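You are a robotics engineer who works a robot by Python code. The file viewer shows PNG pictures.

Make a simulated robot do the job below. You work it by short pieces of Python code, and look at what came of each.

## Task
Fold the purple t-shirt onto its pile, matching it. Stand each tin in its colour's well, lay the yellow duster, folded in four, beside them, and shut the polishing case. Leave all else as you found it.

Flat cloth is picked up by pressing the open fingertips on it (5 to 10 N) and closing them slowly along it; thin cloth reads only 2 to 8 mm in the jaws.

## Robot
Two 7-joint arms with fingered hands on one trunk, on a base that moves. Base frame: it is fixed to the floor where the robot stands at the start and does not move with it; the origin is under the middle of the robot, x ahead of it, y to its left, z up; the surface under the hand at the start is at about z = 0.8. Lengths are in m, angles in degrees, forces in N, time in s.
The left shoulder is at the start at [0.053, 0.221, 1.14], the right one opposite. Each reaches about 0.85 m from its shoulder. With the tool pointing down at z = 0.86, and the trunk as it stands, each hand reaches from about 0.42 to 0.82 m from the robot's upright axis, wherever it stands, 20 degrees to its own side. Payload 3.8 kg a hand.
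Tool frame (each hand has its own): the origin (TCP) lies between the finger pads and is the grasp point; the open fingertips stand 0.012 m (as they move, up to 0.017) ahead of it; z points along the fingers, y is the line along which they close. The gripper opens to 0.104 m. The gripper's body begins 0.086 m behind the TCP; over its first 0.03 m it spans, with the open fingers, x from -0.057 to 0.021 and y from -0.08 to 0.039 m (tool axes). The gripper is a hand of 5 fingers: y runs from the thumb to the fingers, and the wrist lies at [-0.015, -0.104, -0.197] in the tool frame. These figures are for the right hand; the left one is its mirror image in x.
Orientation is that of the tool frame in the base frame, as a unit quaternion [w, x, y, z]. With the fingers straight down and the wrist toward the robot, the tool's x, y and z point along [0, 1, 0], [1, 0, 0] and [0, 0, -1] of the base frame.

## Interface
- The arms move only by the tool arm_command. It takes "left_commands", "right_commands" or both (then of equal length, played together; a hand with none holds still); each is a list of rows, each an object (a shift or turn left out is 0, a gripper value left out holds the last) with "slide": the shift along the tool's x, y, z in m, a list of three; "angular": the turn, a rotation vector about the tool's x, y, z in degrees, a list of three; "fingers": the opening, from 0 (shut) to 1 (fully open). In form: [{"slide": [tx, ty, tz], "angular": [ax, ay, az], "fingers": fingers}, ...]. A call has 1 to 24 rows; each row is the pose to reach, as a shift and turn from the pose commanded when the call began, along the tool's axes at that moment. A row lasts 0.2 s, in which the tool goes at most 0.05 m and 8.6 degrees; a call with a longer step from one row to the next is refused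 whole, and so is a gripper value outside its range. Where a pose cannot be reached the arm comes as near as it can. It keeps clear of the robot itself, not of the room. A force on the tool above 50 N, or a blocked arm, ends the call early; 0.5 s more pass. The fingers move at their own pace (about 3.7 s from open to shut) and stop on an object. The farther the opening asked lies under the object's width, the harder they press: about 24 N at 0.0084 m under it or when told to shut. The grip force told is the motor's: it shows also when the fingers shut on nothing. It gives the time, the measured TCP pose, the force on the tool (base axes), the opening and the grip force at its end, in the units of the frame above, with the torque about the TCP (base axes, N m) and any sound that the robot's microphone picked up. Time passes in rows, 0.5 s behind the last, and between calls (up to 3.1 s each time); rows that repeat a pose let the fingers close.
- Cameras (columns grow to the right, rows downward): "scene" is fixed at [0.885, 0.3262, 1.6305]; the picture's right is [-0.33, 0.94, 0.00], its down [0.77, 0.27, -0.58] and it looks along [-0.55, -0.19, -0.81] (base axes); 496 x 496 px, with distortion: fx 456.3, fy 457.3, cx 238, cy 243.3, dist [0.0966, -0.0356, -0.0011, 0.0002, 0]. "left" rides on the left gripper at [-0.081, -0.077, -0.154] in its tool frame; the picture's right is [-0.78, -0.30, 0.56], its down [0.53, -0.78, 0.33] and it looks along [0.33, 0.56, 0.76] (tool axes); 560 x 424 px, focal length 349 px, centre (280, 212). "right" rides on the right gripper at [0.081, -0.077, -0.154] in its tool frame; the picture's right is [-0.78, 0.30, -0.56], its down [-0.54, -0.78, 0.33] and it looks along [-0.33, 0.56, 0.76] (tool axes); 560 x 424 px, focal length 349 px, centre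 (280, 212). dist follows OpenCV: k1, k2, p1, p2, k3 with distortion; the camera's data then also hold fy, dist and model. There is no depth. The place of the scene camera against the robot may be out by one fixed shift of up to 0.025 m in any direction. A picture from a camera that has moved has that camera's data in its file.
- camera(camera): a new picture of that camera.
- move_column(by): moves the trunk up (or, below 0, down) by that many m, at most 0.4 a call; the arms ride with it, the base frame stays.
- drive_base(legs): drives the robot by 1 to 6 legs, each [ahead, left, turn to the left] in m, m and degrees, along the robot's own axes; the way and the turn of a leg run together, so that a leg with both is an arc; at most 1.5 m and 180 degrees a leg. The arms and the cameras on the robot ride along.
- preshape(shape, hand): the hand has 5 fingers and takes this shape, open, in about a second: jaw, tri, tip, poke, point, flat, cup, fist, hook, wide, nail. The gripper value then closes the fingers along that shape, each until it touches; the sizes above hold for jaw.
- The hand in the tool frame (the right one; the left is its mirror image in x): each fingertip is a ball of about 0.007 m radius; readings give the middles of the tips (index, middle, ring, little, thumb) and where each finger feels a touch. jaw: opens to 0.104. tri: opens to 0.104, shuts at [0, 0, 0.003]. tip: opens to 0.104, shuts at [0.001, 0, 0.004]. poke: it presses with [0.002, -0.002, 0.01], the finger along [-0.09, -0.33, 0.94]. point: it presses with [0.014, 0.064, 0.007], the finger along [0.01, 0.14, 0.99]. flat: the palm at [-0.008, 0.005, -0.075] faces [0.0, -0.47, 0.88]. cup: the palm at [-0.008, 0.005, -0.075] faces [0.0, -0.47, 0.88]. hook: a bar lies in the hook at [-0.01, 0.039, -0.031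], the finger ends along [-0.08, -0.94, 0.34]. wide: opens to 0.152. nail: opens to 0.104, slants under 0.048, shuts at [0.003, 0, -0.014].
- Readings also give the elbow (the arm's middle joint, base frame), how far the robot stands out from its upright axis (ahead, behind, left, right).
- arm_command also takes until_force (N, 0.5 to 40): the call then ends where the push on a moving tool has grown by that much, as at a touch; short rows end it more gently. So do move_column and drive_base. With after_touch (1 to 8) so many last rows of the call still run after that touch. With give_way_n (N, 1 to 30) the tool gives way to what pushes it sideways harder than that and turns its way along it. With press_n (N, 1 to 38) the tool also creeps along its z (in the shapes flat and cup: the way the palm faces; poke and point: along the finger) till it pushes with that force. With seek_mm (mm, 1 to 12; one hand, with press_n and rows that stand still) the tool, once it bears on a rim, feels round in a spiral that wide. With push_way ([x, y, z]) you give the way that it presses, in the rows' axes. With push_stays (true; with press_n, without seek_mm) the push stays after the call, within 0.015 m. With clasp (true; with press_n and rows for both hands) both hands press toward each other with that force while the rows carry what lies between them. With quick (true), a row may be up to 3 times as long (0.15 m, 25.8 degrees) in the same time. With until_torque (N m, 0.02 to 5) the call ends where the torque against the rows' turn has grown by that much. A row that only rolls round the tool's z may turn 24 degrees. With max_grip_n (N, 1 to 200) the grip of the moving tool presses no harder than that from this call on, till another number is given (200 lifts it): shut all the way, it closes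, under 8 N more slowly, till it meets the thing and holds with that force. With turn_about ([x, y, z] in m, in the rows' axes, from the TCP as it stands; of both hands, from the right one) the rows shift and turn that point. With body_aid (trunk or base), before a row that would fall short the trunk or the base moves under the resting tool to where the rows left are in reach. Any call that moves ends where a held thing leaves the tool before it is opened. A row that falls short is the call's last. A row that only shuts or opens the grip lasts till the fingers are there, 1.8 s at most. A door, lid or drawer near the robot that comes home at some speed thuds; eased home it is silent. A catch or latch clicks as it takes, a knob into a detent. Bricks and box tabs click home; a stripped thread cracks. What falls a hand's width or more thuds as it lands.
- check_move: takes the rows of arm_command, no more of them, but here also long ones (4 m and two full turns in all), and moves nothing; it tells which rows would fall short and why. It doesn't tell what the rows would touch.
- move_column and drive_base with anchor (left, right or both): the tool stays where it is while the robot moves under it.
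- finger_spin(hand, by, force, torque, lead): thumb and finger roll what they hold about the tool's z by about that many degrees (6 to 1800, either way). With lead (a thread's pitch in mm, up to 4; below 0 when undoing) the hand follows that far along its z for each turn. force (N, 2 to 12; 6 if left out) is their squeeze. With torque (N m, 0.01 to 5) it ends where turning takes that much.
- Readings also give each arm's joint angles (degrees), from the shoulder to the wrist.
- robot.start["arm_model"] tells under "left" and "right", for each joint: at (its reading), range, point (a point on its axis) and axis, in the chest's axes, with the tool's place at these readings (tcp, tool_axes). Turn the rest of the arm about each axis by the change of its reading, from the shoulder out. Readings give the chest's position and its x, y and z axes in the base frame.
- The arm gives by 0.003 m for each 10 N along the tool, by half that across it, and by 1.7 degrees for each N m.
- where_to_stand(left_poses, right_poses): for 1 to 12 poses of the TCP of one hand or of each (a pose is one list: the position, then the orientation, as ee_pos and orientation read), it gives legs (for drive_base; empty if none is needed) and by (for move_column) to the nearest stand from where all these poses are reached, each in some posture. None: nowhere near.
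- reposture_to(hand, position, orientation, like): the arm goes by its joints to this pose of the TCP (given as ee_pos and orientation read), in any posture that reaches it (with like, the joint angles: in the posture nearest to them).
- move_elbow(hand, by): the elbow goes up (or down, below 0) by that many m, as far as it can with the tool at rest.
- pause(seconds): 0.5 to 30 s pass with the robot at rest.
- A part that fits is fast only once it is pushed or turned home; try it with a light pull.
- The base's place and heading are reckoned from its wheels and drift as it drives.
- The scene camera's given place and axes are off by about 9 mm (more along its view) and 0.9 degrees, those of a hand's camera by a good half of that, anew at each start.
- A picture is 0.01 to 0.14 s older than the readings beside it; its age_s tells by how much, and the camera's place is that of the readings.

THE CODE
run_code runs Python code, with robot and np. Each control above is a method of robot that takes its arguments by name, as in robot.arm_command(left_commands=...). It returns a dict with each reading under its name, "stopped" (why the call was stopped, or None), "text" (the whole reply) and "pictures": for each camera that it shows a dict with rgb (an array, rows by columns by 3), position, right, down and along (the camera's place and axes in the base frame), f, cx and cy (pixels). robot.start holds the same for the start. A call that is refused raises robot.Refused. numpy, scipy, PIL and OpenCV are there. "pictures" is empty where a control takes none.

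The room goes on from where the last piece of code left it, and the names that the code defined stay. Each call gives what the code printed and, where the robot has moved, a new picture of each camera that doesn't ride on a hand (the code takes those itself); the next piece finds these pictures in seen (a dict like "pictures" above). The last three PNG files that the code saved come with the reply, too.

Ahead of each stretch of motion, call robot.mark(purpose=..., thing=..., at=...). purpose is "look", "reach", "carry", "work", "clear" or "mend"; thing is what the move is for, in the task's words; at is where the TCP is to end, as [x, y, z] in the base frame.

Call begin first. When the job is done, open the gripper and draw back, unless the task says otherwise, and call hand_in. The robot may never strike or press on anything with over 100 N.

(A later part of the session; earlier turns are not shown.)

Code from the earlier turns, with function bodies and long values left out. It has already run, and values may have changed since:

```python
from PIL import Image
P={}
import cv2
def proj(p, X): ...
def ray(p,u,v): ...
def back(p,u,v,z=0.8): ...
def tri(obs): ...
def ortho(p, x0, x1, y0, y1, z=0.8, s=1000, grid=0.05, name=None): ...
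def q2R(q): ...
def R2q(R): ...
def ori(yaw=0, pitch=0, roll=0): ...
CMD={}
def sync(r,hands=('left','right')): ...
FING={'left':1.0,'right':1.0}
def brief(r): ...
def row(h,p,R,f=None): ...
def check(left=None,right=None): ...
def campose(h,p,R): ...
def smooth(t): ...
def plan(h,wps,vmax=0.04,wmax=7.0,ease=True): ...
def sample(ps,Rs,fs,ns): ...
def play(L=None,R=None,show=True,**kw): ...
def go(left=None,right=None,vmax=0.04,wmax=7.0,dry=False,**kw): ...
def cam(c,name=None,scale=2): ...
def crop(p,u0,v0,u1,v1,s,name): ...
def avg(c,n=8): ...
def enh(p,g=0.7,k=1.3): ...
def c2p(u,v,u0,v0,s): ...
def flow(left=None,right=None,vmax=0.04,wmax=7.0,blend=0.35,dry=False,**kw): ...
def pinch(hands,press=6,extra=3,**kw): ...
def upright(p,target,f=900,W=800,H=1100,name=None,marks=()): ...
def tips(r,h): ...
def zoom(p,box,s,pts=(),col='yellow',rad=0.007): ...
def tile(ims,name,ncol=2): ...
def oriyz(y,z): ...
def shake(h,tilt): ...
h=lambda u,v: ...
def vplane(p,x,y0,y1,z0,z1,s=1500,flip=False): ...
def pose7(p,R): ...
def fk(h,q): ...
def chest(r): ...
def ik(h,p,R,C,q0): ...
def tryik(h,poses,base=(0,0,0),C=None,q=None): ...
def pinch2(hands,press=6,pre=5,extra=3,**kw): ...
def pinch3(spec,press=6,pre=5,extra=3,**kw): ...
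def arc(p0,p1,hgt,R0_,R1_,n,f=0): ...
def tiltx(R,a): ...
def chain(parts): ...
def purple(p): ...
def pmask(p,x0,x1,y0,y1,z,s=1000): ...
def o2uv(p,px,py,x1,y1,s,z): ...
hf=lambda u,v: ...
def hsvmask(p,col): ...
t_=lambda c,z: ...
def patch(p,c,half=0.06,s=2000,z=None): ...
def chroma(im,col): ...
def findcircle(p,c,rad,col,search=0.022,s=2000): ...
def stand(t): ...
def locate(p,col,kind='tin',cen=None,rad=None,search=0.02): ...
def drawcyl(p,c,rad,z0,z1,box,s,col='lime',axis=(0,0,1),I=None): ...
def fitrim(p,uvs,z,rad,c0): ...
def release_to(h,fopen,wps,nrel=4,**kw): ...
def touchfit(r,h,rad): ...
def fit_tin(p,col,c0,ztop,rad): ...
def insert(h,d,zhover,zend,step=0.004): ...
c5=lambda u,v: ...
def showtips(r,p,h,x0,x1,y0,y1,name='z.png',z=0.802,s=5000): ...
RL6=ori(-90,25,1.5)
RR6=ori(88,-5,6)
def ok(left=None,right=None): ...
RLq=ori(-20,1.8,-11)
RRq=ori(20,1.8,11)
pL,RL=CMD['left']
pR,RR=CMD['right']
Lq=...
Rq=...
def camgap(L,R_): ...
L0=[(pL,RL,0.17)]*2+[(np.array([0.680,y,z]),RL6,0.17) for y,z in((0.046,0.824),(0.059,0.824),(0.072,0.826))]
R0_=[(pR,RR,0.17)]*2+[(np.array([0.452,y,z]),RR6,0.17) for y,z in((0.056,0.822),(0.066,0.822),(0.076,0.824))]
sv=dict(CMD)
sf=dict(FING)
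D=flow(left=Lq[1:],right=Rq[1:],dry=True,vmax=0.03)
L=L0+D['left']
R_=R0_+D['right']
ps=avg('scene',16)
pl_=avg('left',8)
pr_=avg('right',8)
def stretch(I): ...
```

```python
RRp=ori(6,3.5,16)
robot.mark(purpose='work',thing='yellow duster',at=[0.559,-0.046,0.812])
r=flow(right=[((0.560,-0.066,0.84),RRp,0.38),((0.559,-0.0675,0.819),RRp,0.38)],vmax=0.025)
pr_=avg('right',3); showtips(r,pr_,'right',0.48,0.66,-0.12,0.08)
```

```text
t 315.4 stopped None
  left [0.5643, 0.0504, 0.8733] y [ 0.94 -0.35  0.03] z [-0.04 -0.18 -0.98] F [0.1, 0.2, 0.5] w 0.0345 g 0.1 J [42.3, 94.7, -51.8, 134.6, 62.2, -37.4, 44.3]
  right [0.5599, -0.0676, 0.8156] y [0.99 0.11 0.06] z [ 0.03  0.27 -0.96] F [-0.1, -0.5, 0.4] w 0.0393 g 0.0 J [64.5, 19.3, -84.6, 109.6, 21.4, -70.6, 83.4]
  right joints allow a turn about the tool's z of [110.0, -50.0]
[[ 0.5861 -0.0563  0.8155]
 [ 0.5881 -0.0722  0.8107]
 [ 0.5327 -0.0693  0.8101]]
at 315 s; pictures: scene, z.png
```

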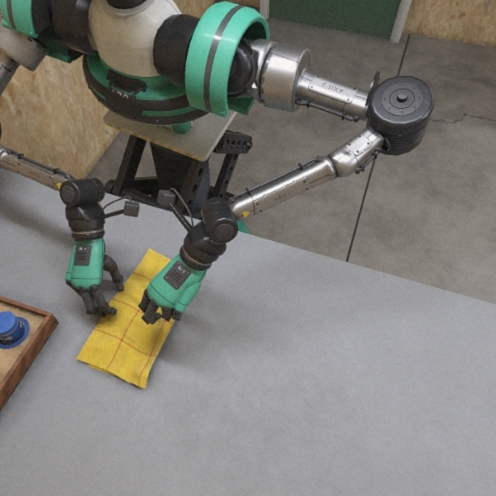

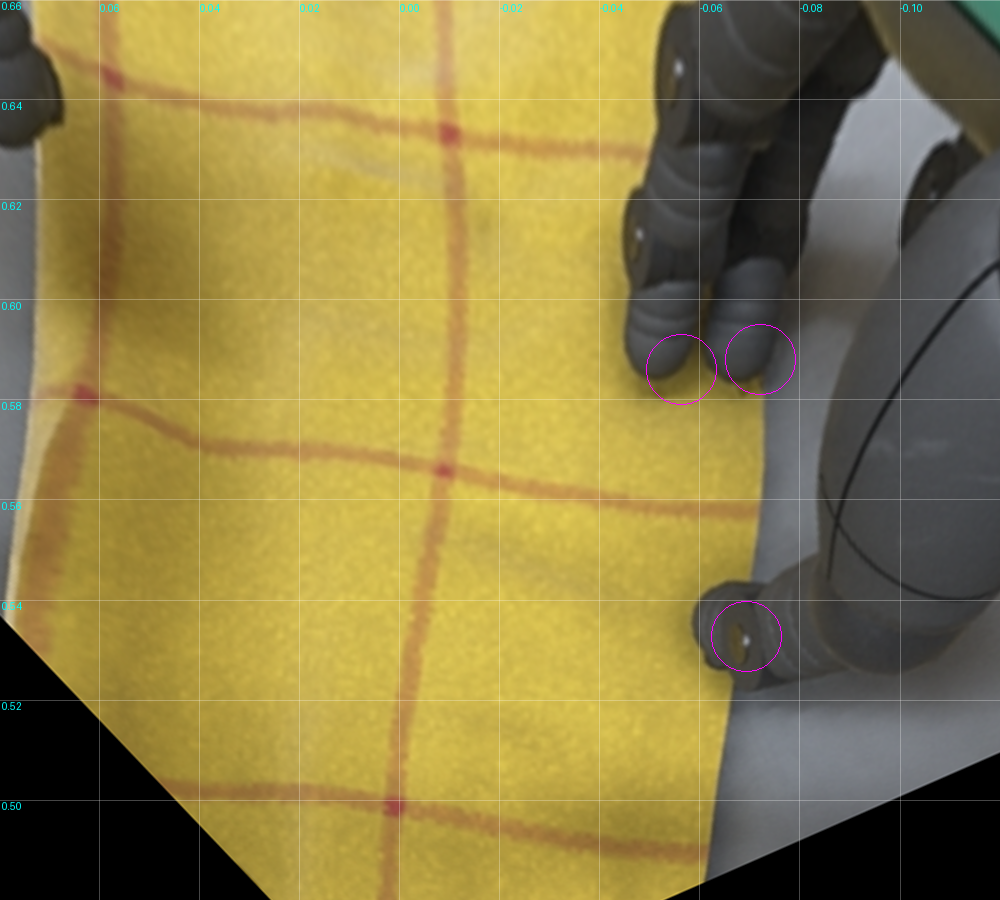

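```python
p0=np.array([0.5595,-0.0668,0.8165]); CMD['right']=(np.array([0.559,-0.0675,0.819]),RRp)
R_=[(p0,RRp,0.38)]*2+[(p0+[0,0.021*k/5,0],RRp,0.38) for k in range(1,6)]
r=play(None,R_,press_n=3)
ps=avg('scene',8); pl_=avg('left',4); pr_=avg('right',4)
showtips(r,pr_,'right',0.48,0.66,-0.12,0.08)
tile([ortho(p,0.38,0.76,-0.18,0.17,0.804,1500,0.05) for p in (pl_,pr_,ps)],'o.png',3)
tile([Image.fromarray(pl_['rgb']).resize((840,636),Image.LANCZOS),Image.fromarray(pr_['rgb']).resize((840,636),Image.LANCZOS)],'h.png')
```

```text
t 317.3 stopped None
  left [0.5642, 0.0503, 0.8733] y [ 0.94 -0.35  0.03] z [-0.04 -0.18 -0.98] F [0.1, 0.2, 0.6] w 0.0345 g 0.0 J [42.3, 94.7, -51.8, 134.6, 62.2, -37.4, 44.3]
  right [0.5602, -0.047, 0.8159] y [0.99 0.11 0.06] z [ 0.03  0.27 -0.96] F [0.3, -0.7, 1.4] w 0.037 g 0.1 J [64.2, 15.3, -84.6, 106.7, 20.8, -71.7, 83.6]
  right joints allow a turn about the tool's z of [110.0, -60.0]
[[ 0.5864 -0.0357  0.8158]
 [ 0.5884 -0.0516  0.811 ]
 [ 0.5337 -0.049   0.8103]]
at 317 s; pictures: scene, z.png, o.png, h.png
```

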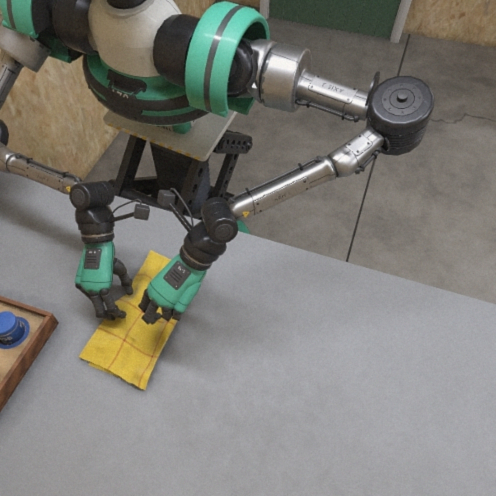

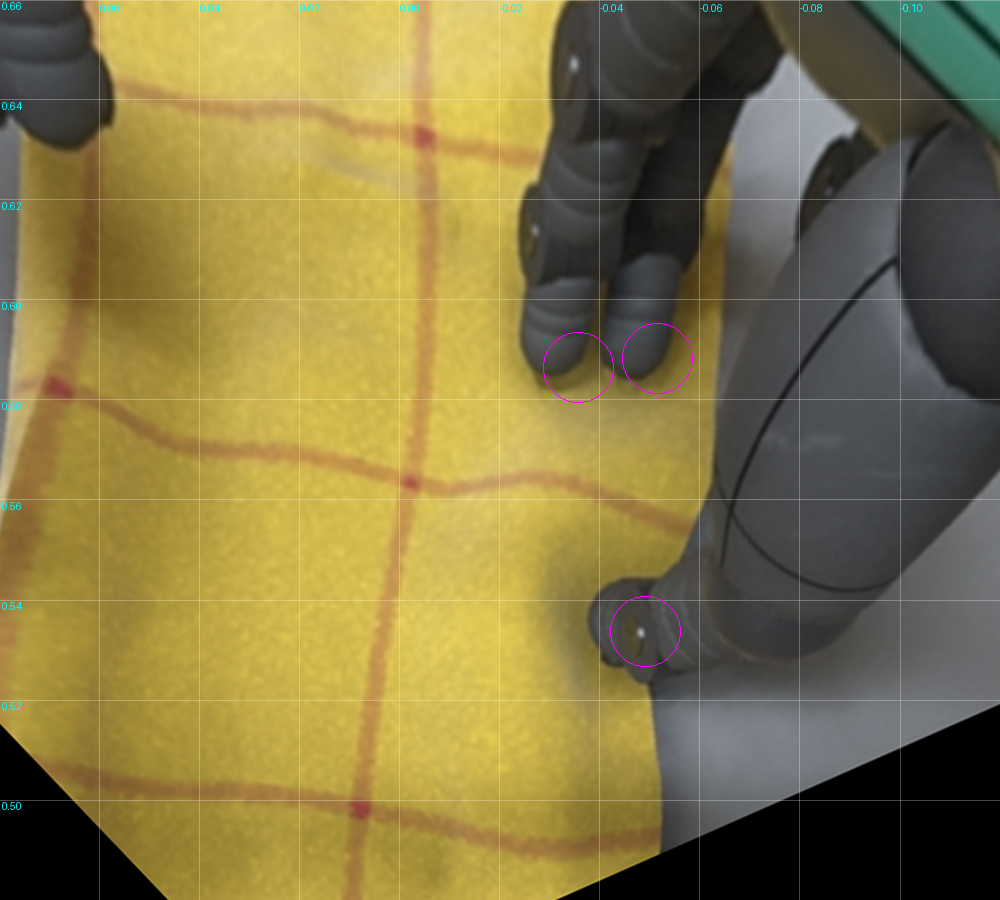

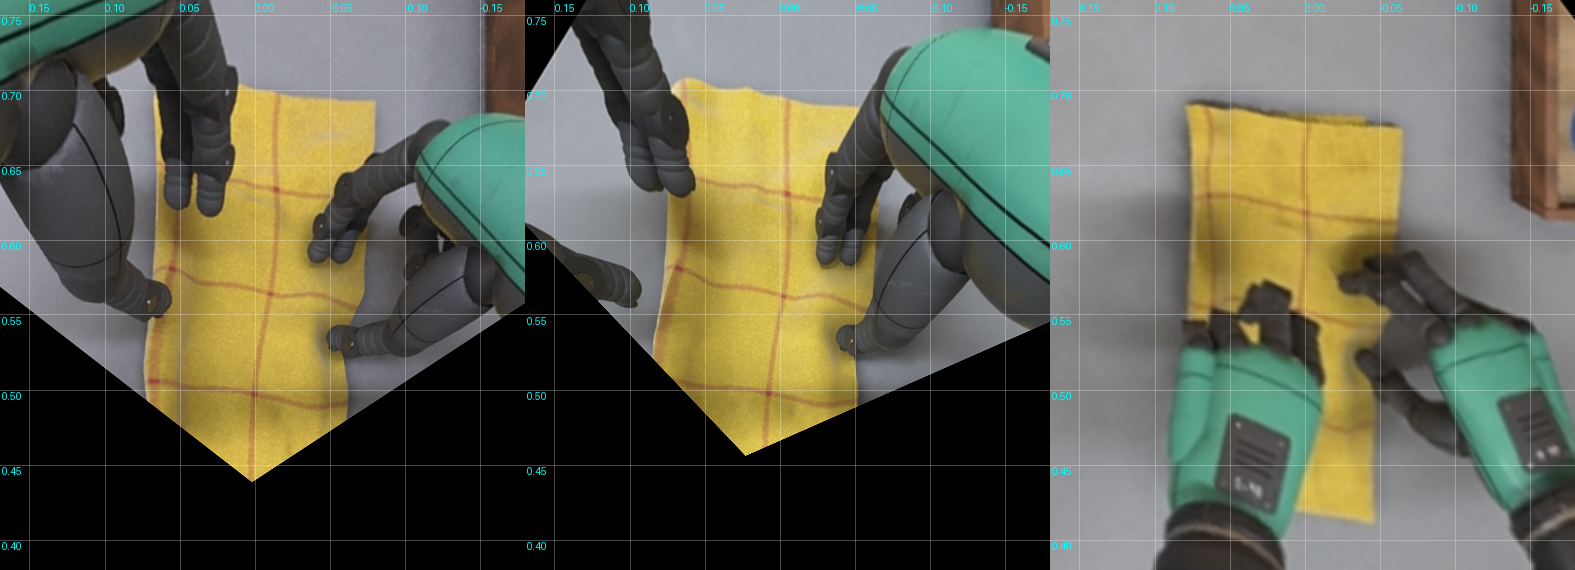

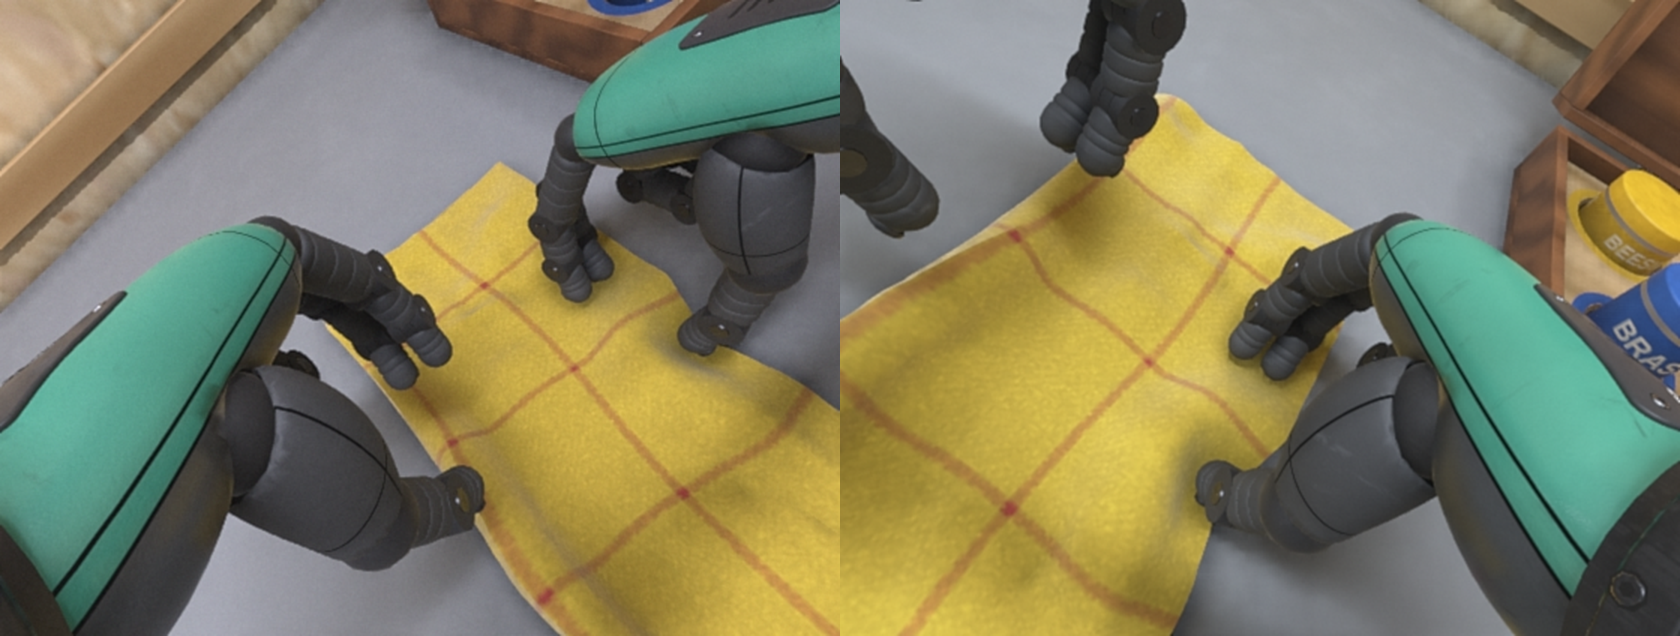

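```python
RRq=ori(12,2.3,13); RLq=ori(-22,2.2,-12)
robot.mark(purpose='reach',thing='yellow duster',at=[0.569,-0.033,0.816])
Lq=[((0.570,0.052,0.86),RLq,0.40),((0.580,0.054,0.838),RLq,0.40),((0.580,0.054,0.822),RLq,0.40)]
Rq=[((0.561,-0.047,0.832),RRp,0.40),((0.569,-0.034,0.833),RRq,0.40),((0.569,-0.033,0.822),RRq,0.40)]
D=go(left=Lq,right=Rq,dry=True,vmax=0.012)
print(camgap(D['left'],D['right']))
r=play(D['left'],D['right'])
ps=avg('scene',4); pl_=avg('left',4); pr_=avg('right',4); P['D6']=(ps,pl_,pr_)
tile([showtips(r,pl_,'left',0.48,0.70,-0.10,0.10,None,0.804,4000),showtips(r,pr_,'right',0.48,0.70,-0.10,0.10,None,0.804,4000)],'z.png')
ortho(ps,0.38,0.73,-0.12,0.12,0.803,3000,0.02,'o.png')
```

```text
[0.07, 0.066, 0.06, 0.055, 0.05, 0.05, 0.049]
t 319.3 stopped None
  left [0.5797, 0.0549, 0.8204] y [ 0.92 -0.38  0.03] z [-0.05 -0.2  -0.98] F [0.2, 0.3, 0.7] w 0.0401 g 0.2 J [38.1, 88.4, -55.0, 126.5, 58.8, -31.7, 39.4]
  right [0.5683, -0.0327, 0.8218] y [0.98 0.21 0.04] z [-0.01  0.23 -0.97] F [0.4, -0.2, 0.0] w 0.0421 g 0.2 J [66.4, 12.4, -83.8, 102.5, 26.0, -69.7, 76.0]
  left joints allow a turn about the tool's z of [0.0, -140.0]
  right joints allow a turn about the tool's z of [110.0, -50.0]
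[[0.6027 0.0352 0.8188]
 [0.6089 0.0512 0.8163]
 [0.5523 0.0653 0.8162]]
[[ 0.5939 -0.018   0.8216]
 [ 0.5977 -0.0348  0.8174]
 [ 0.5393 -0.0385  0.8175]]
at 319 s; pictures: scene, z.png, o.png
```

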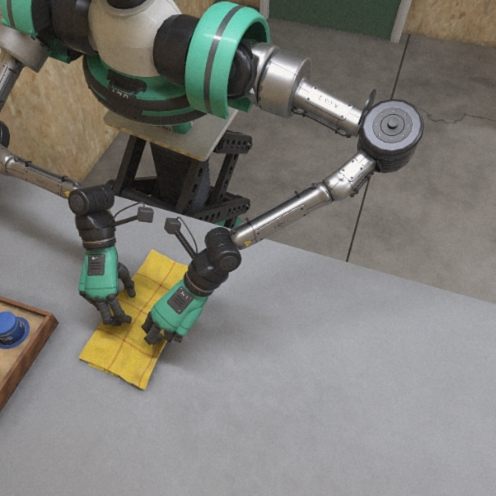

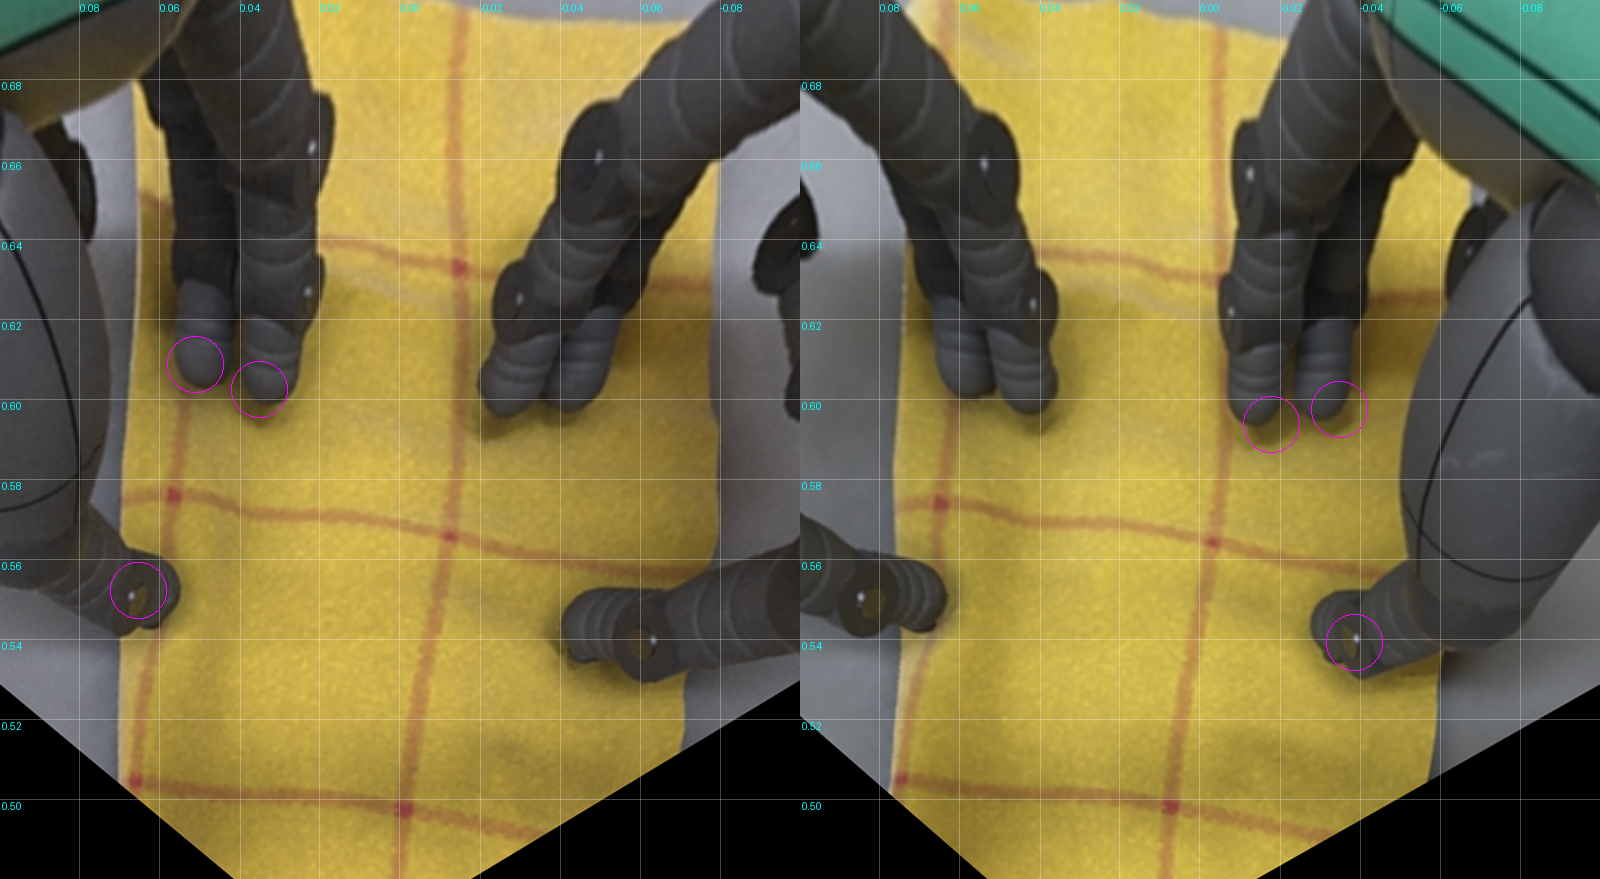

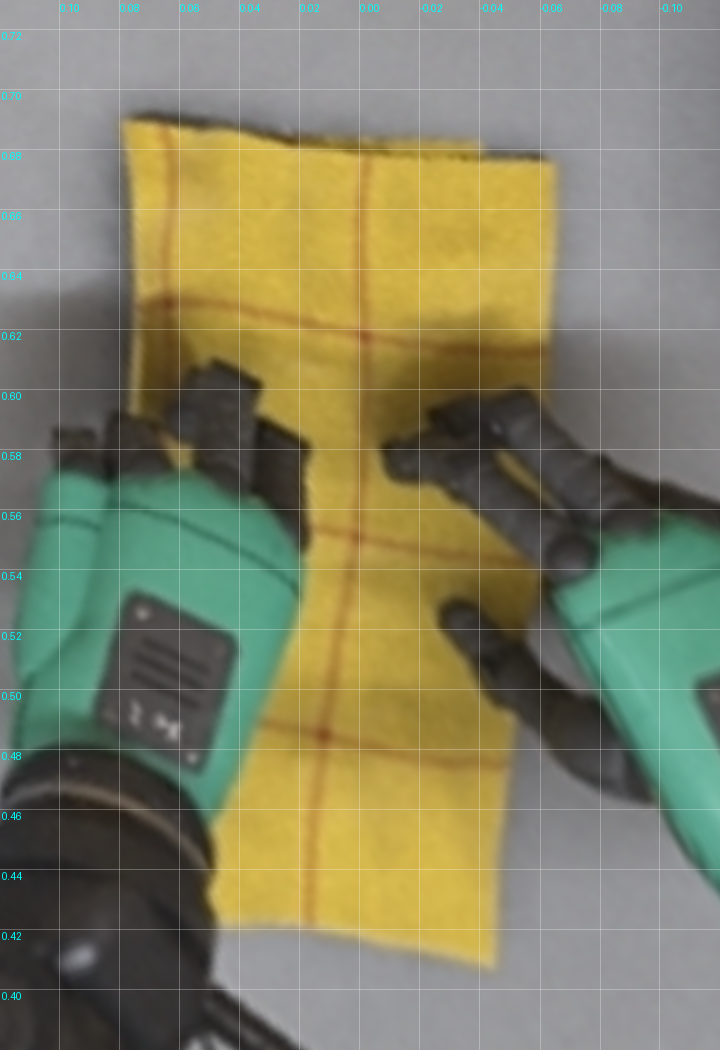

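```python
robot.mark(purpose='work',thing='yellow duster',at=[0.569,-0.033,0.815])
pL=np.array([0.580,0.052,0.8205]); pR=np.array([0.569,-0.033,0.820])
fs=[0.40]*5+[0.35,0.30,0.25,0.20,0.15,0.0,0,0,0]
r=play([(pL,RLq,f) for f in fs],[(pR,RRq,f) for f in fs],press_n=8)
ps=avg('scene',4); pl_=avg('left',4); pr_=avg('right',4); P['D7']=(ps,pl_,pr_)
tile([showtips(r,pl_,'left',0.48,0.70,-0.10,0.10,None,0.804,4000),showtips(r,pr_,'right',0.48,0.70,-0.10,0.10,None,0.804,4000)],'z.png')
ortho(ps,0.38,0.73,-0.12,0.12,0.803,3000,0.02,'o.png')
tile([Image.fromarray(pl_['rgb']).resize((840,636),Image.LANCZOS),Image.fromarray(pr_['rgb']).resize((840,636),Image.LANCZOS)],'h.png')
```

```text
t 324.8 stopped None
  left [0.5795, 0.0489, 0.8135] y [ 0.92 -0.38  0.05] z [-0.03 -0.2  -0.98] F [1.2, -1.6, 8.6] w 0.008 g 24.2 J [37.3, 87.0, -55.3, 126.0, 55.8, -31.3, 41.0]
  right [0.5697, -0.0285, 0.8135] y [0.98 0.21 0.06] z [ 0.    0.24 -0.97] F [1.9, 1.5, 9.5] w 0.0084 g 24.0 J [65.4, 11.6, -84.3, 101.0, 24.3, -68.4, 76.1]
  left_mean force [0.96, -0.63, 7.41]
  right_mean force [1.28, 0.27, 7.4]
  left joints allow a turn about the tool's z of [0.0, -140.0]
  right joints allow a turn about the tool's z of [100.0, -50.0]
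[[0.5854 0.0377 0.8123]
 [0.5905 0.0539 0.8107]
 [0.5759 0.0478 0.8142]]
[[ 0.5772 -0.0176  0.8128]
 [ 0.5809 -0.0341  0.81  ]
 [ 0.5653 -0.0272  0.8145]]
at 325 s; pictures: scene, z.png, o.png, h.png
```

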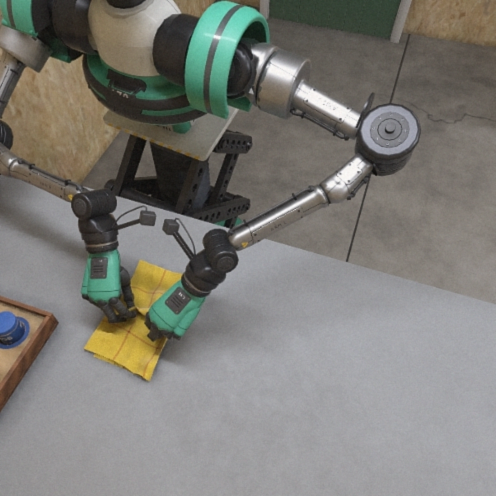

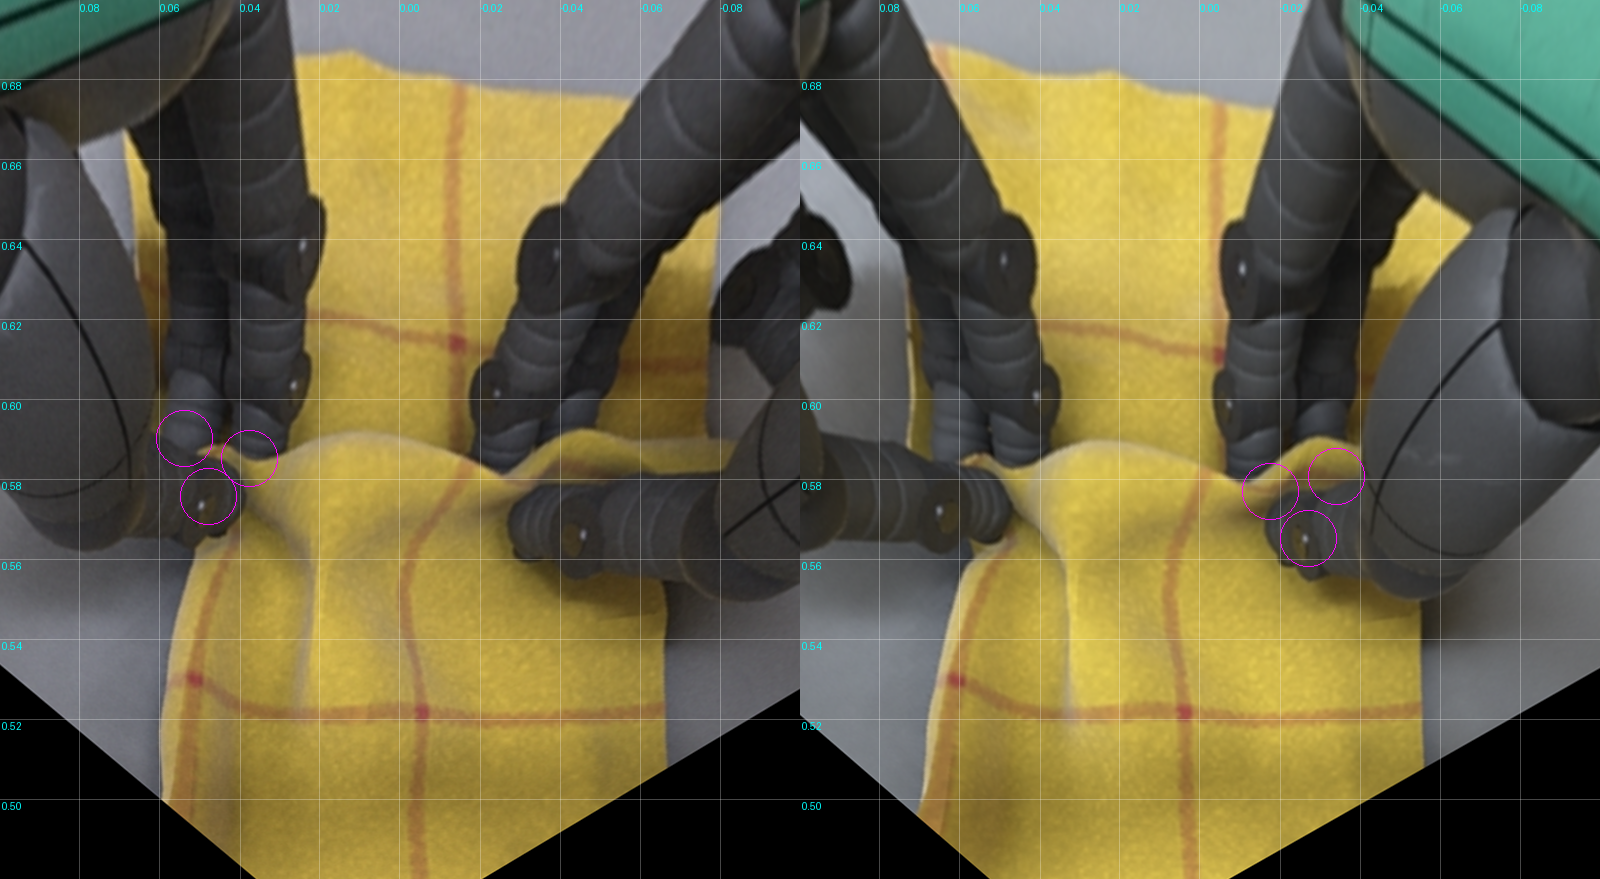

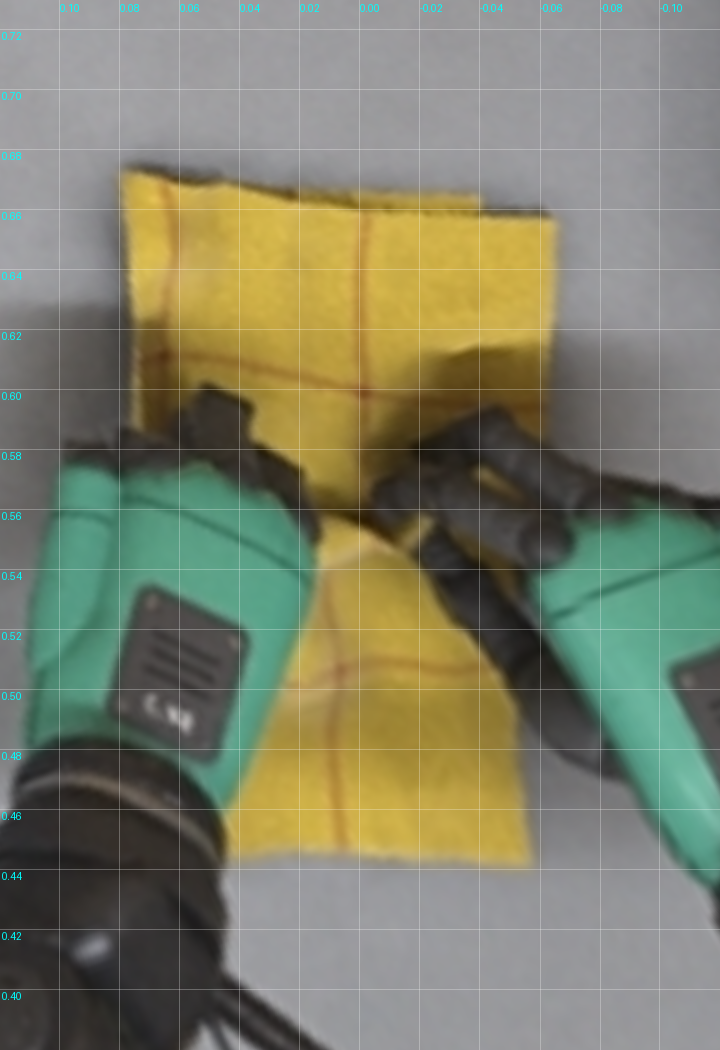

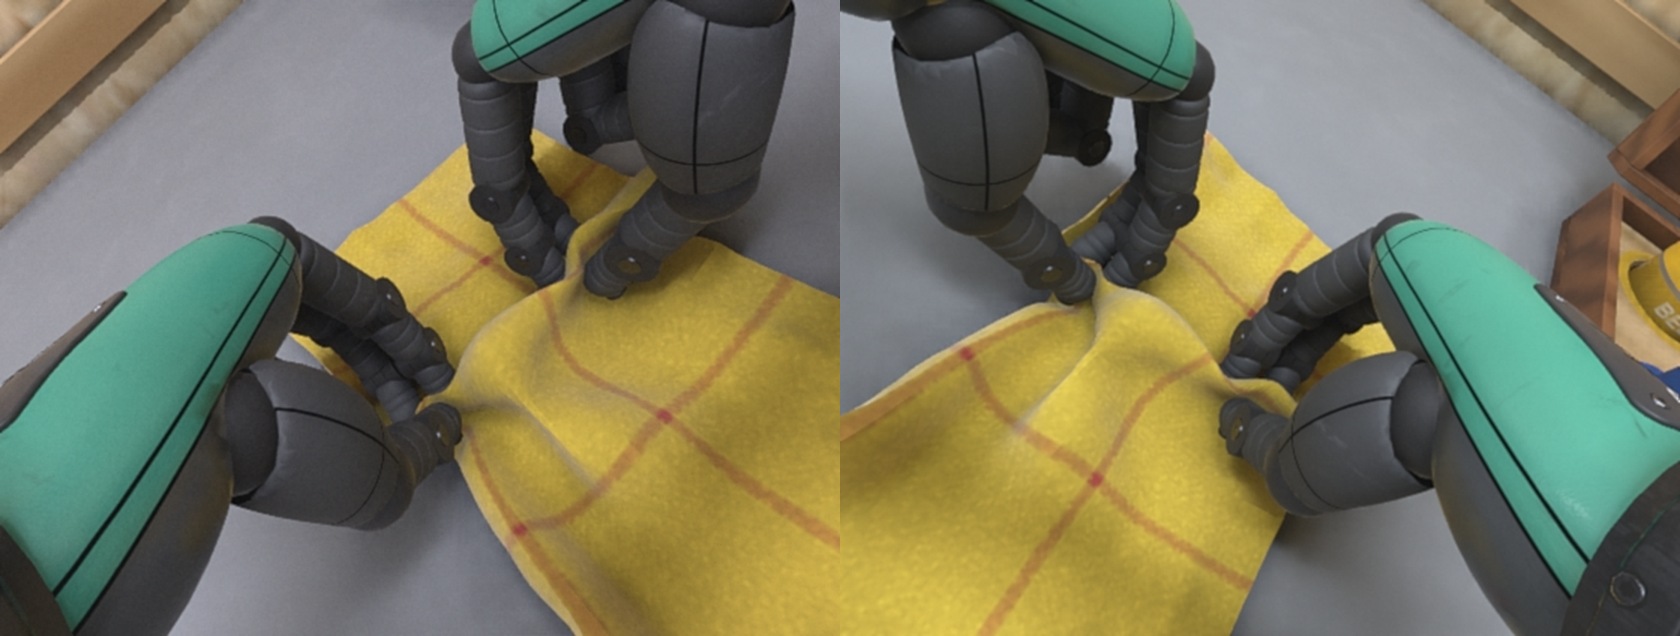

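```python
def oL(p): return ori(-17,p,-13)
def oR(p): return ori(17,p,13)
Lw=[((0.578,0.052,0.87),RLq,0),((0.585,0.04,0.975),oL(5),0),((0.66,-0.08,1.02),oL(8),0),((0.765,-0.271,1.02),oL(10),0)]
Rw=[((0.572,-0.035,0.87),RRq,0),((0.585,-0.052,0.975),oR(5),0),((0.66,-0.172,1.02),oR(8),0),((0.765,-0.363,1.02),oR(10),0)]
D=flow(left=Lw,right=Rw,dry=True,vmax=0.03); print(len(D['left']),camgap(D['left'],D['right']))
print(ok(D['left'][:24],D['right'][:24])[:500])
lay=[(0.80,0.955,8),(0.785,0.922,8),(0.745,0.895,10),(0.715,0.86,13),(0.698,0.834,15)]
print(ok(Lw+[((x,-0.271,z),oL(p)) for x,z,p in lay],Rw+[((x,-0.363,z),oR(p)) for x,z,p in lay])[:600])
print(r['right_elbow'],r['left_elbow'],r['stands out'])
```

```text
20 [0.043, 0.045, 0.049, 0.052, 0.055, 0.059, 0.061, 0.062, 0.063, 0.064, 0.065, 0.066, 0.066, 0.067, 0.067, 0.067, 0.068, 0.068, 0.069, 0.069]
every row is in reach
left fingertips at the last pose, as now bent (base frame): [[0.776, -0.279, 1.013], [0.779, -0.263, 1.011], [0.767, -0.227, 1.069], [0.769, -0.215, 1.071], [0.765, -0.27, 1.013]]
right fingertips at the last pose, as now bent (base frame): [[0.772, -0.352, 1.015], [0.777, -0.368, 1.012], [0.764, -0.404, 1.071], [0.765, -0.417, 1.073], [0.761, -0.363, 1.014]]
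every row is in reach
left fingertips at the last pose, as now bent (base frame): [[0.707, -0.279, 0.829], [0.71, -0.263, 0.827], [0.694, -0.226, 0.882], [0.696, -0.213, 0.884], [0.696, -0.27, 0.827]]
right fingertips at the last pose, as now bent (base frame): [[0.702, -0.353, 0.831], [0.708, -0.37, 0.828], [0.689, -0.407, 0.884], [0.691, -0.42, 0.886], [0.691, -0.364, 0.829]]
[0.3819, -0.4279, 0.9858] [0.275, 0.3562, 1.1161] [0.49, 0.37, 0.58, 0.35]
at 325 s; pictures: scene
```

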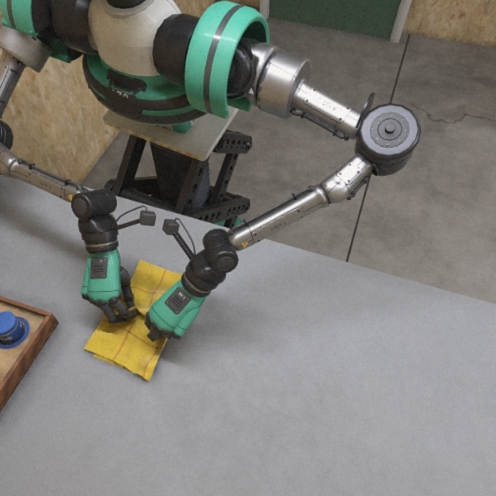

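```python
robot.mark(purpose='carry',thing='yellow duster',at=[0.765,-0.363,1.02])
r=flow(left=Lw[:2],right=Rw[:2],vmax=0.025)
ps=avg('scene',4); pl_=avg('left',4); pr_=avg('right',4); P['D8']=(ps,pl_,pr_)
tile([Image.fromarray(pl_['rgb']).resize((840,636),Image.LANCZOS),Image.fromarray(pr_['rgb']).resize((840,636),Image.LANCZOS)],'h.png')
Image.fromarray(ps['rgb'][220:400,30:210]).resize((900,900),Image.LANCZOS).save('s.png')
```

```text
t 327.1 stopped None
  left [0.586, 0.0397, 0.9698] y [ 0.95 -0.29  0.08] z [ 0.   -0.24 -0.97] F [0.4, -6.8, 0.7] w 0.0008 g 24.6 J [49.6, 95.0, -40.8, 134.9, 77.1, -46.9, 43.1]
  right [0.5856, -0.0498, 0.9694] y [0.95 0.29 0.07] z [ 0.    0.24 -0.97] F [-0.6, 6.5, -0.8] w 0.0049 g 23.9 J [78.1, 13.6, -70.6, 107.7, 43.6, -79.1, 65.1]
  left joints allow a turn about the tool's z of [210.0, -130.0]
  right joints allow a turn about the tool's z of [130.0, -170.0]
at 327 s; pictures: scene, h.png, s.png
```

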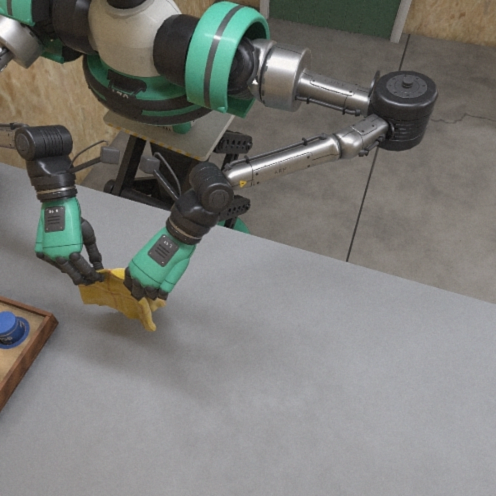

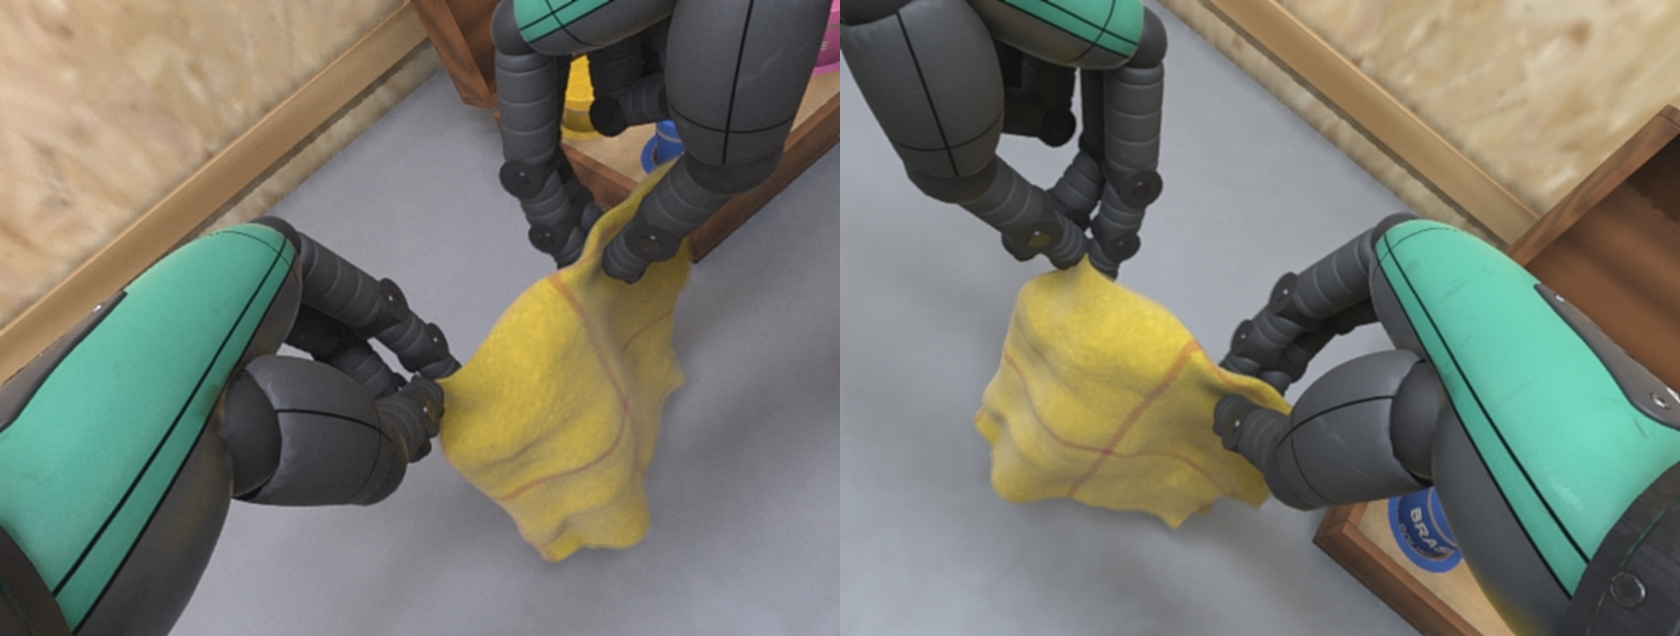

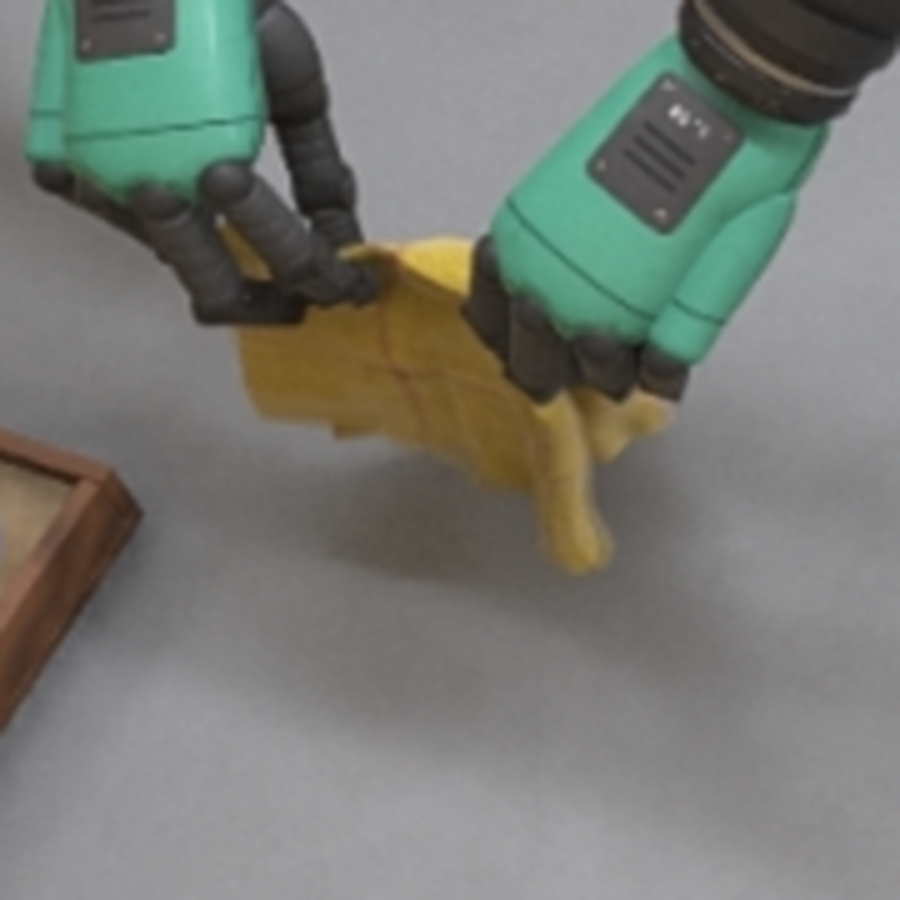

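```python
r=play([(np.array([0.585,0.035,0.975]),oL(5),0)],[(np.array([0.585,-0.046,0.975]),oR(5),0)])
ps=avg('scene',6); pl_=avg('left',4); pr_=avg('right',4); P['D9']=(ps,pl_,pr_)
tile([Image.fromarray(pl_['rgb'][90:400,220:500]).resize((840,930),Image.LANCZOS),Image.fromarray(pr_['rgb'][90:400,60:340]).resize((840,930),Image.LANCZOS)],'h.png')
Image.fromarray(ps['rgb'][220:400,30:210]).resize((900,900),Image.LANCZOS).save('s.png')
print(r['left_fingertips'],r['right_fingertips'])
```

```text
t 331.1 stopped stopped in row 1 (left hand): the held thing left the tool; the commanded pose is now the measured one
  left [0.5864, 0.0374, 0.9697] y [ 0.95 -0.29  0.07] z [ 0.   -0.24 -0.97] F [0.4, 0.1, 0.5] w 0.0 g 24.0 J [49.6, 94.2, -40.6, 135.1, 76.3, -47.8, 43.8]
  right [0.5862, -0.0462, 0.9686] y [0.96 0.29 0.07] z [ 0.    0.23 -0.97] F [-0.1, -0.1, 0.0] w 0.0 g 23.9 J [78.1, 12.8, -70.8, 107.1, 43.2, -79.4, 65.4]
  left joints allow a turn about the tool's z of [210.0, -130.0]
  right joints allow a turn about the tool's z of [130.0, -160.0]
  stopped in row 1 (left hand) the held thing left the tool; the commanded pose is now the measured one
[[-0.01, 0.002, 0.0018], [0.0102, -0.0053, -0.0021], [0.0249, -0.0039, -0.0661], [0.0372, -0.0049, -0.0702], [-0.0018, 0.0165, -0.0058]] [[0.0109, 0.0104, 0.0054], [-0.0063, 0.0088, 0.0033], [-0.0248, -0.0042, -0.0654], [-0.037, -0.0058, -0.0696], [0.0052, -0.0031, 0.0018]]
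at 331 s; pictures: scene, h.png, s.png
```

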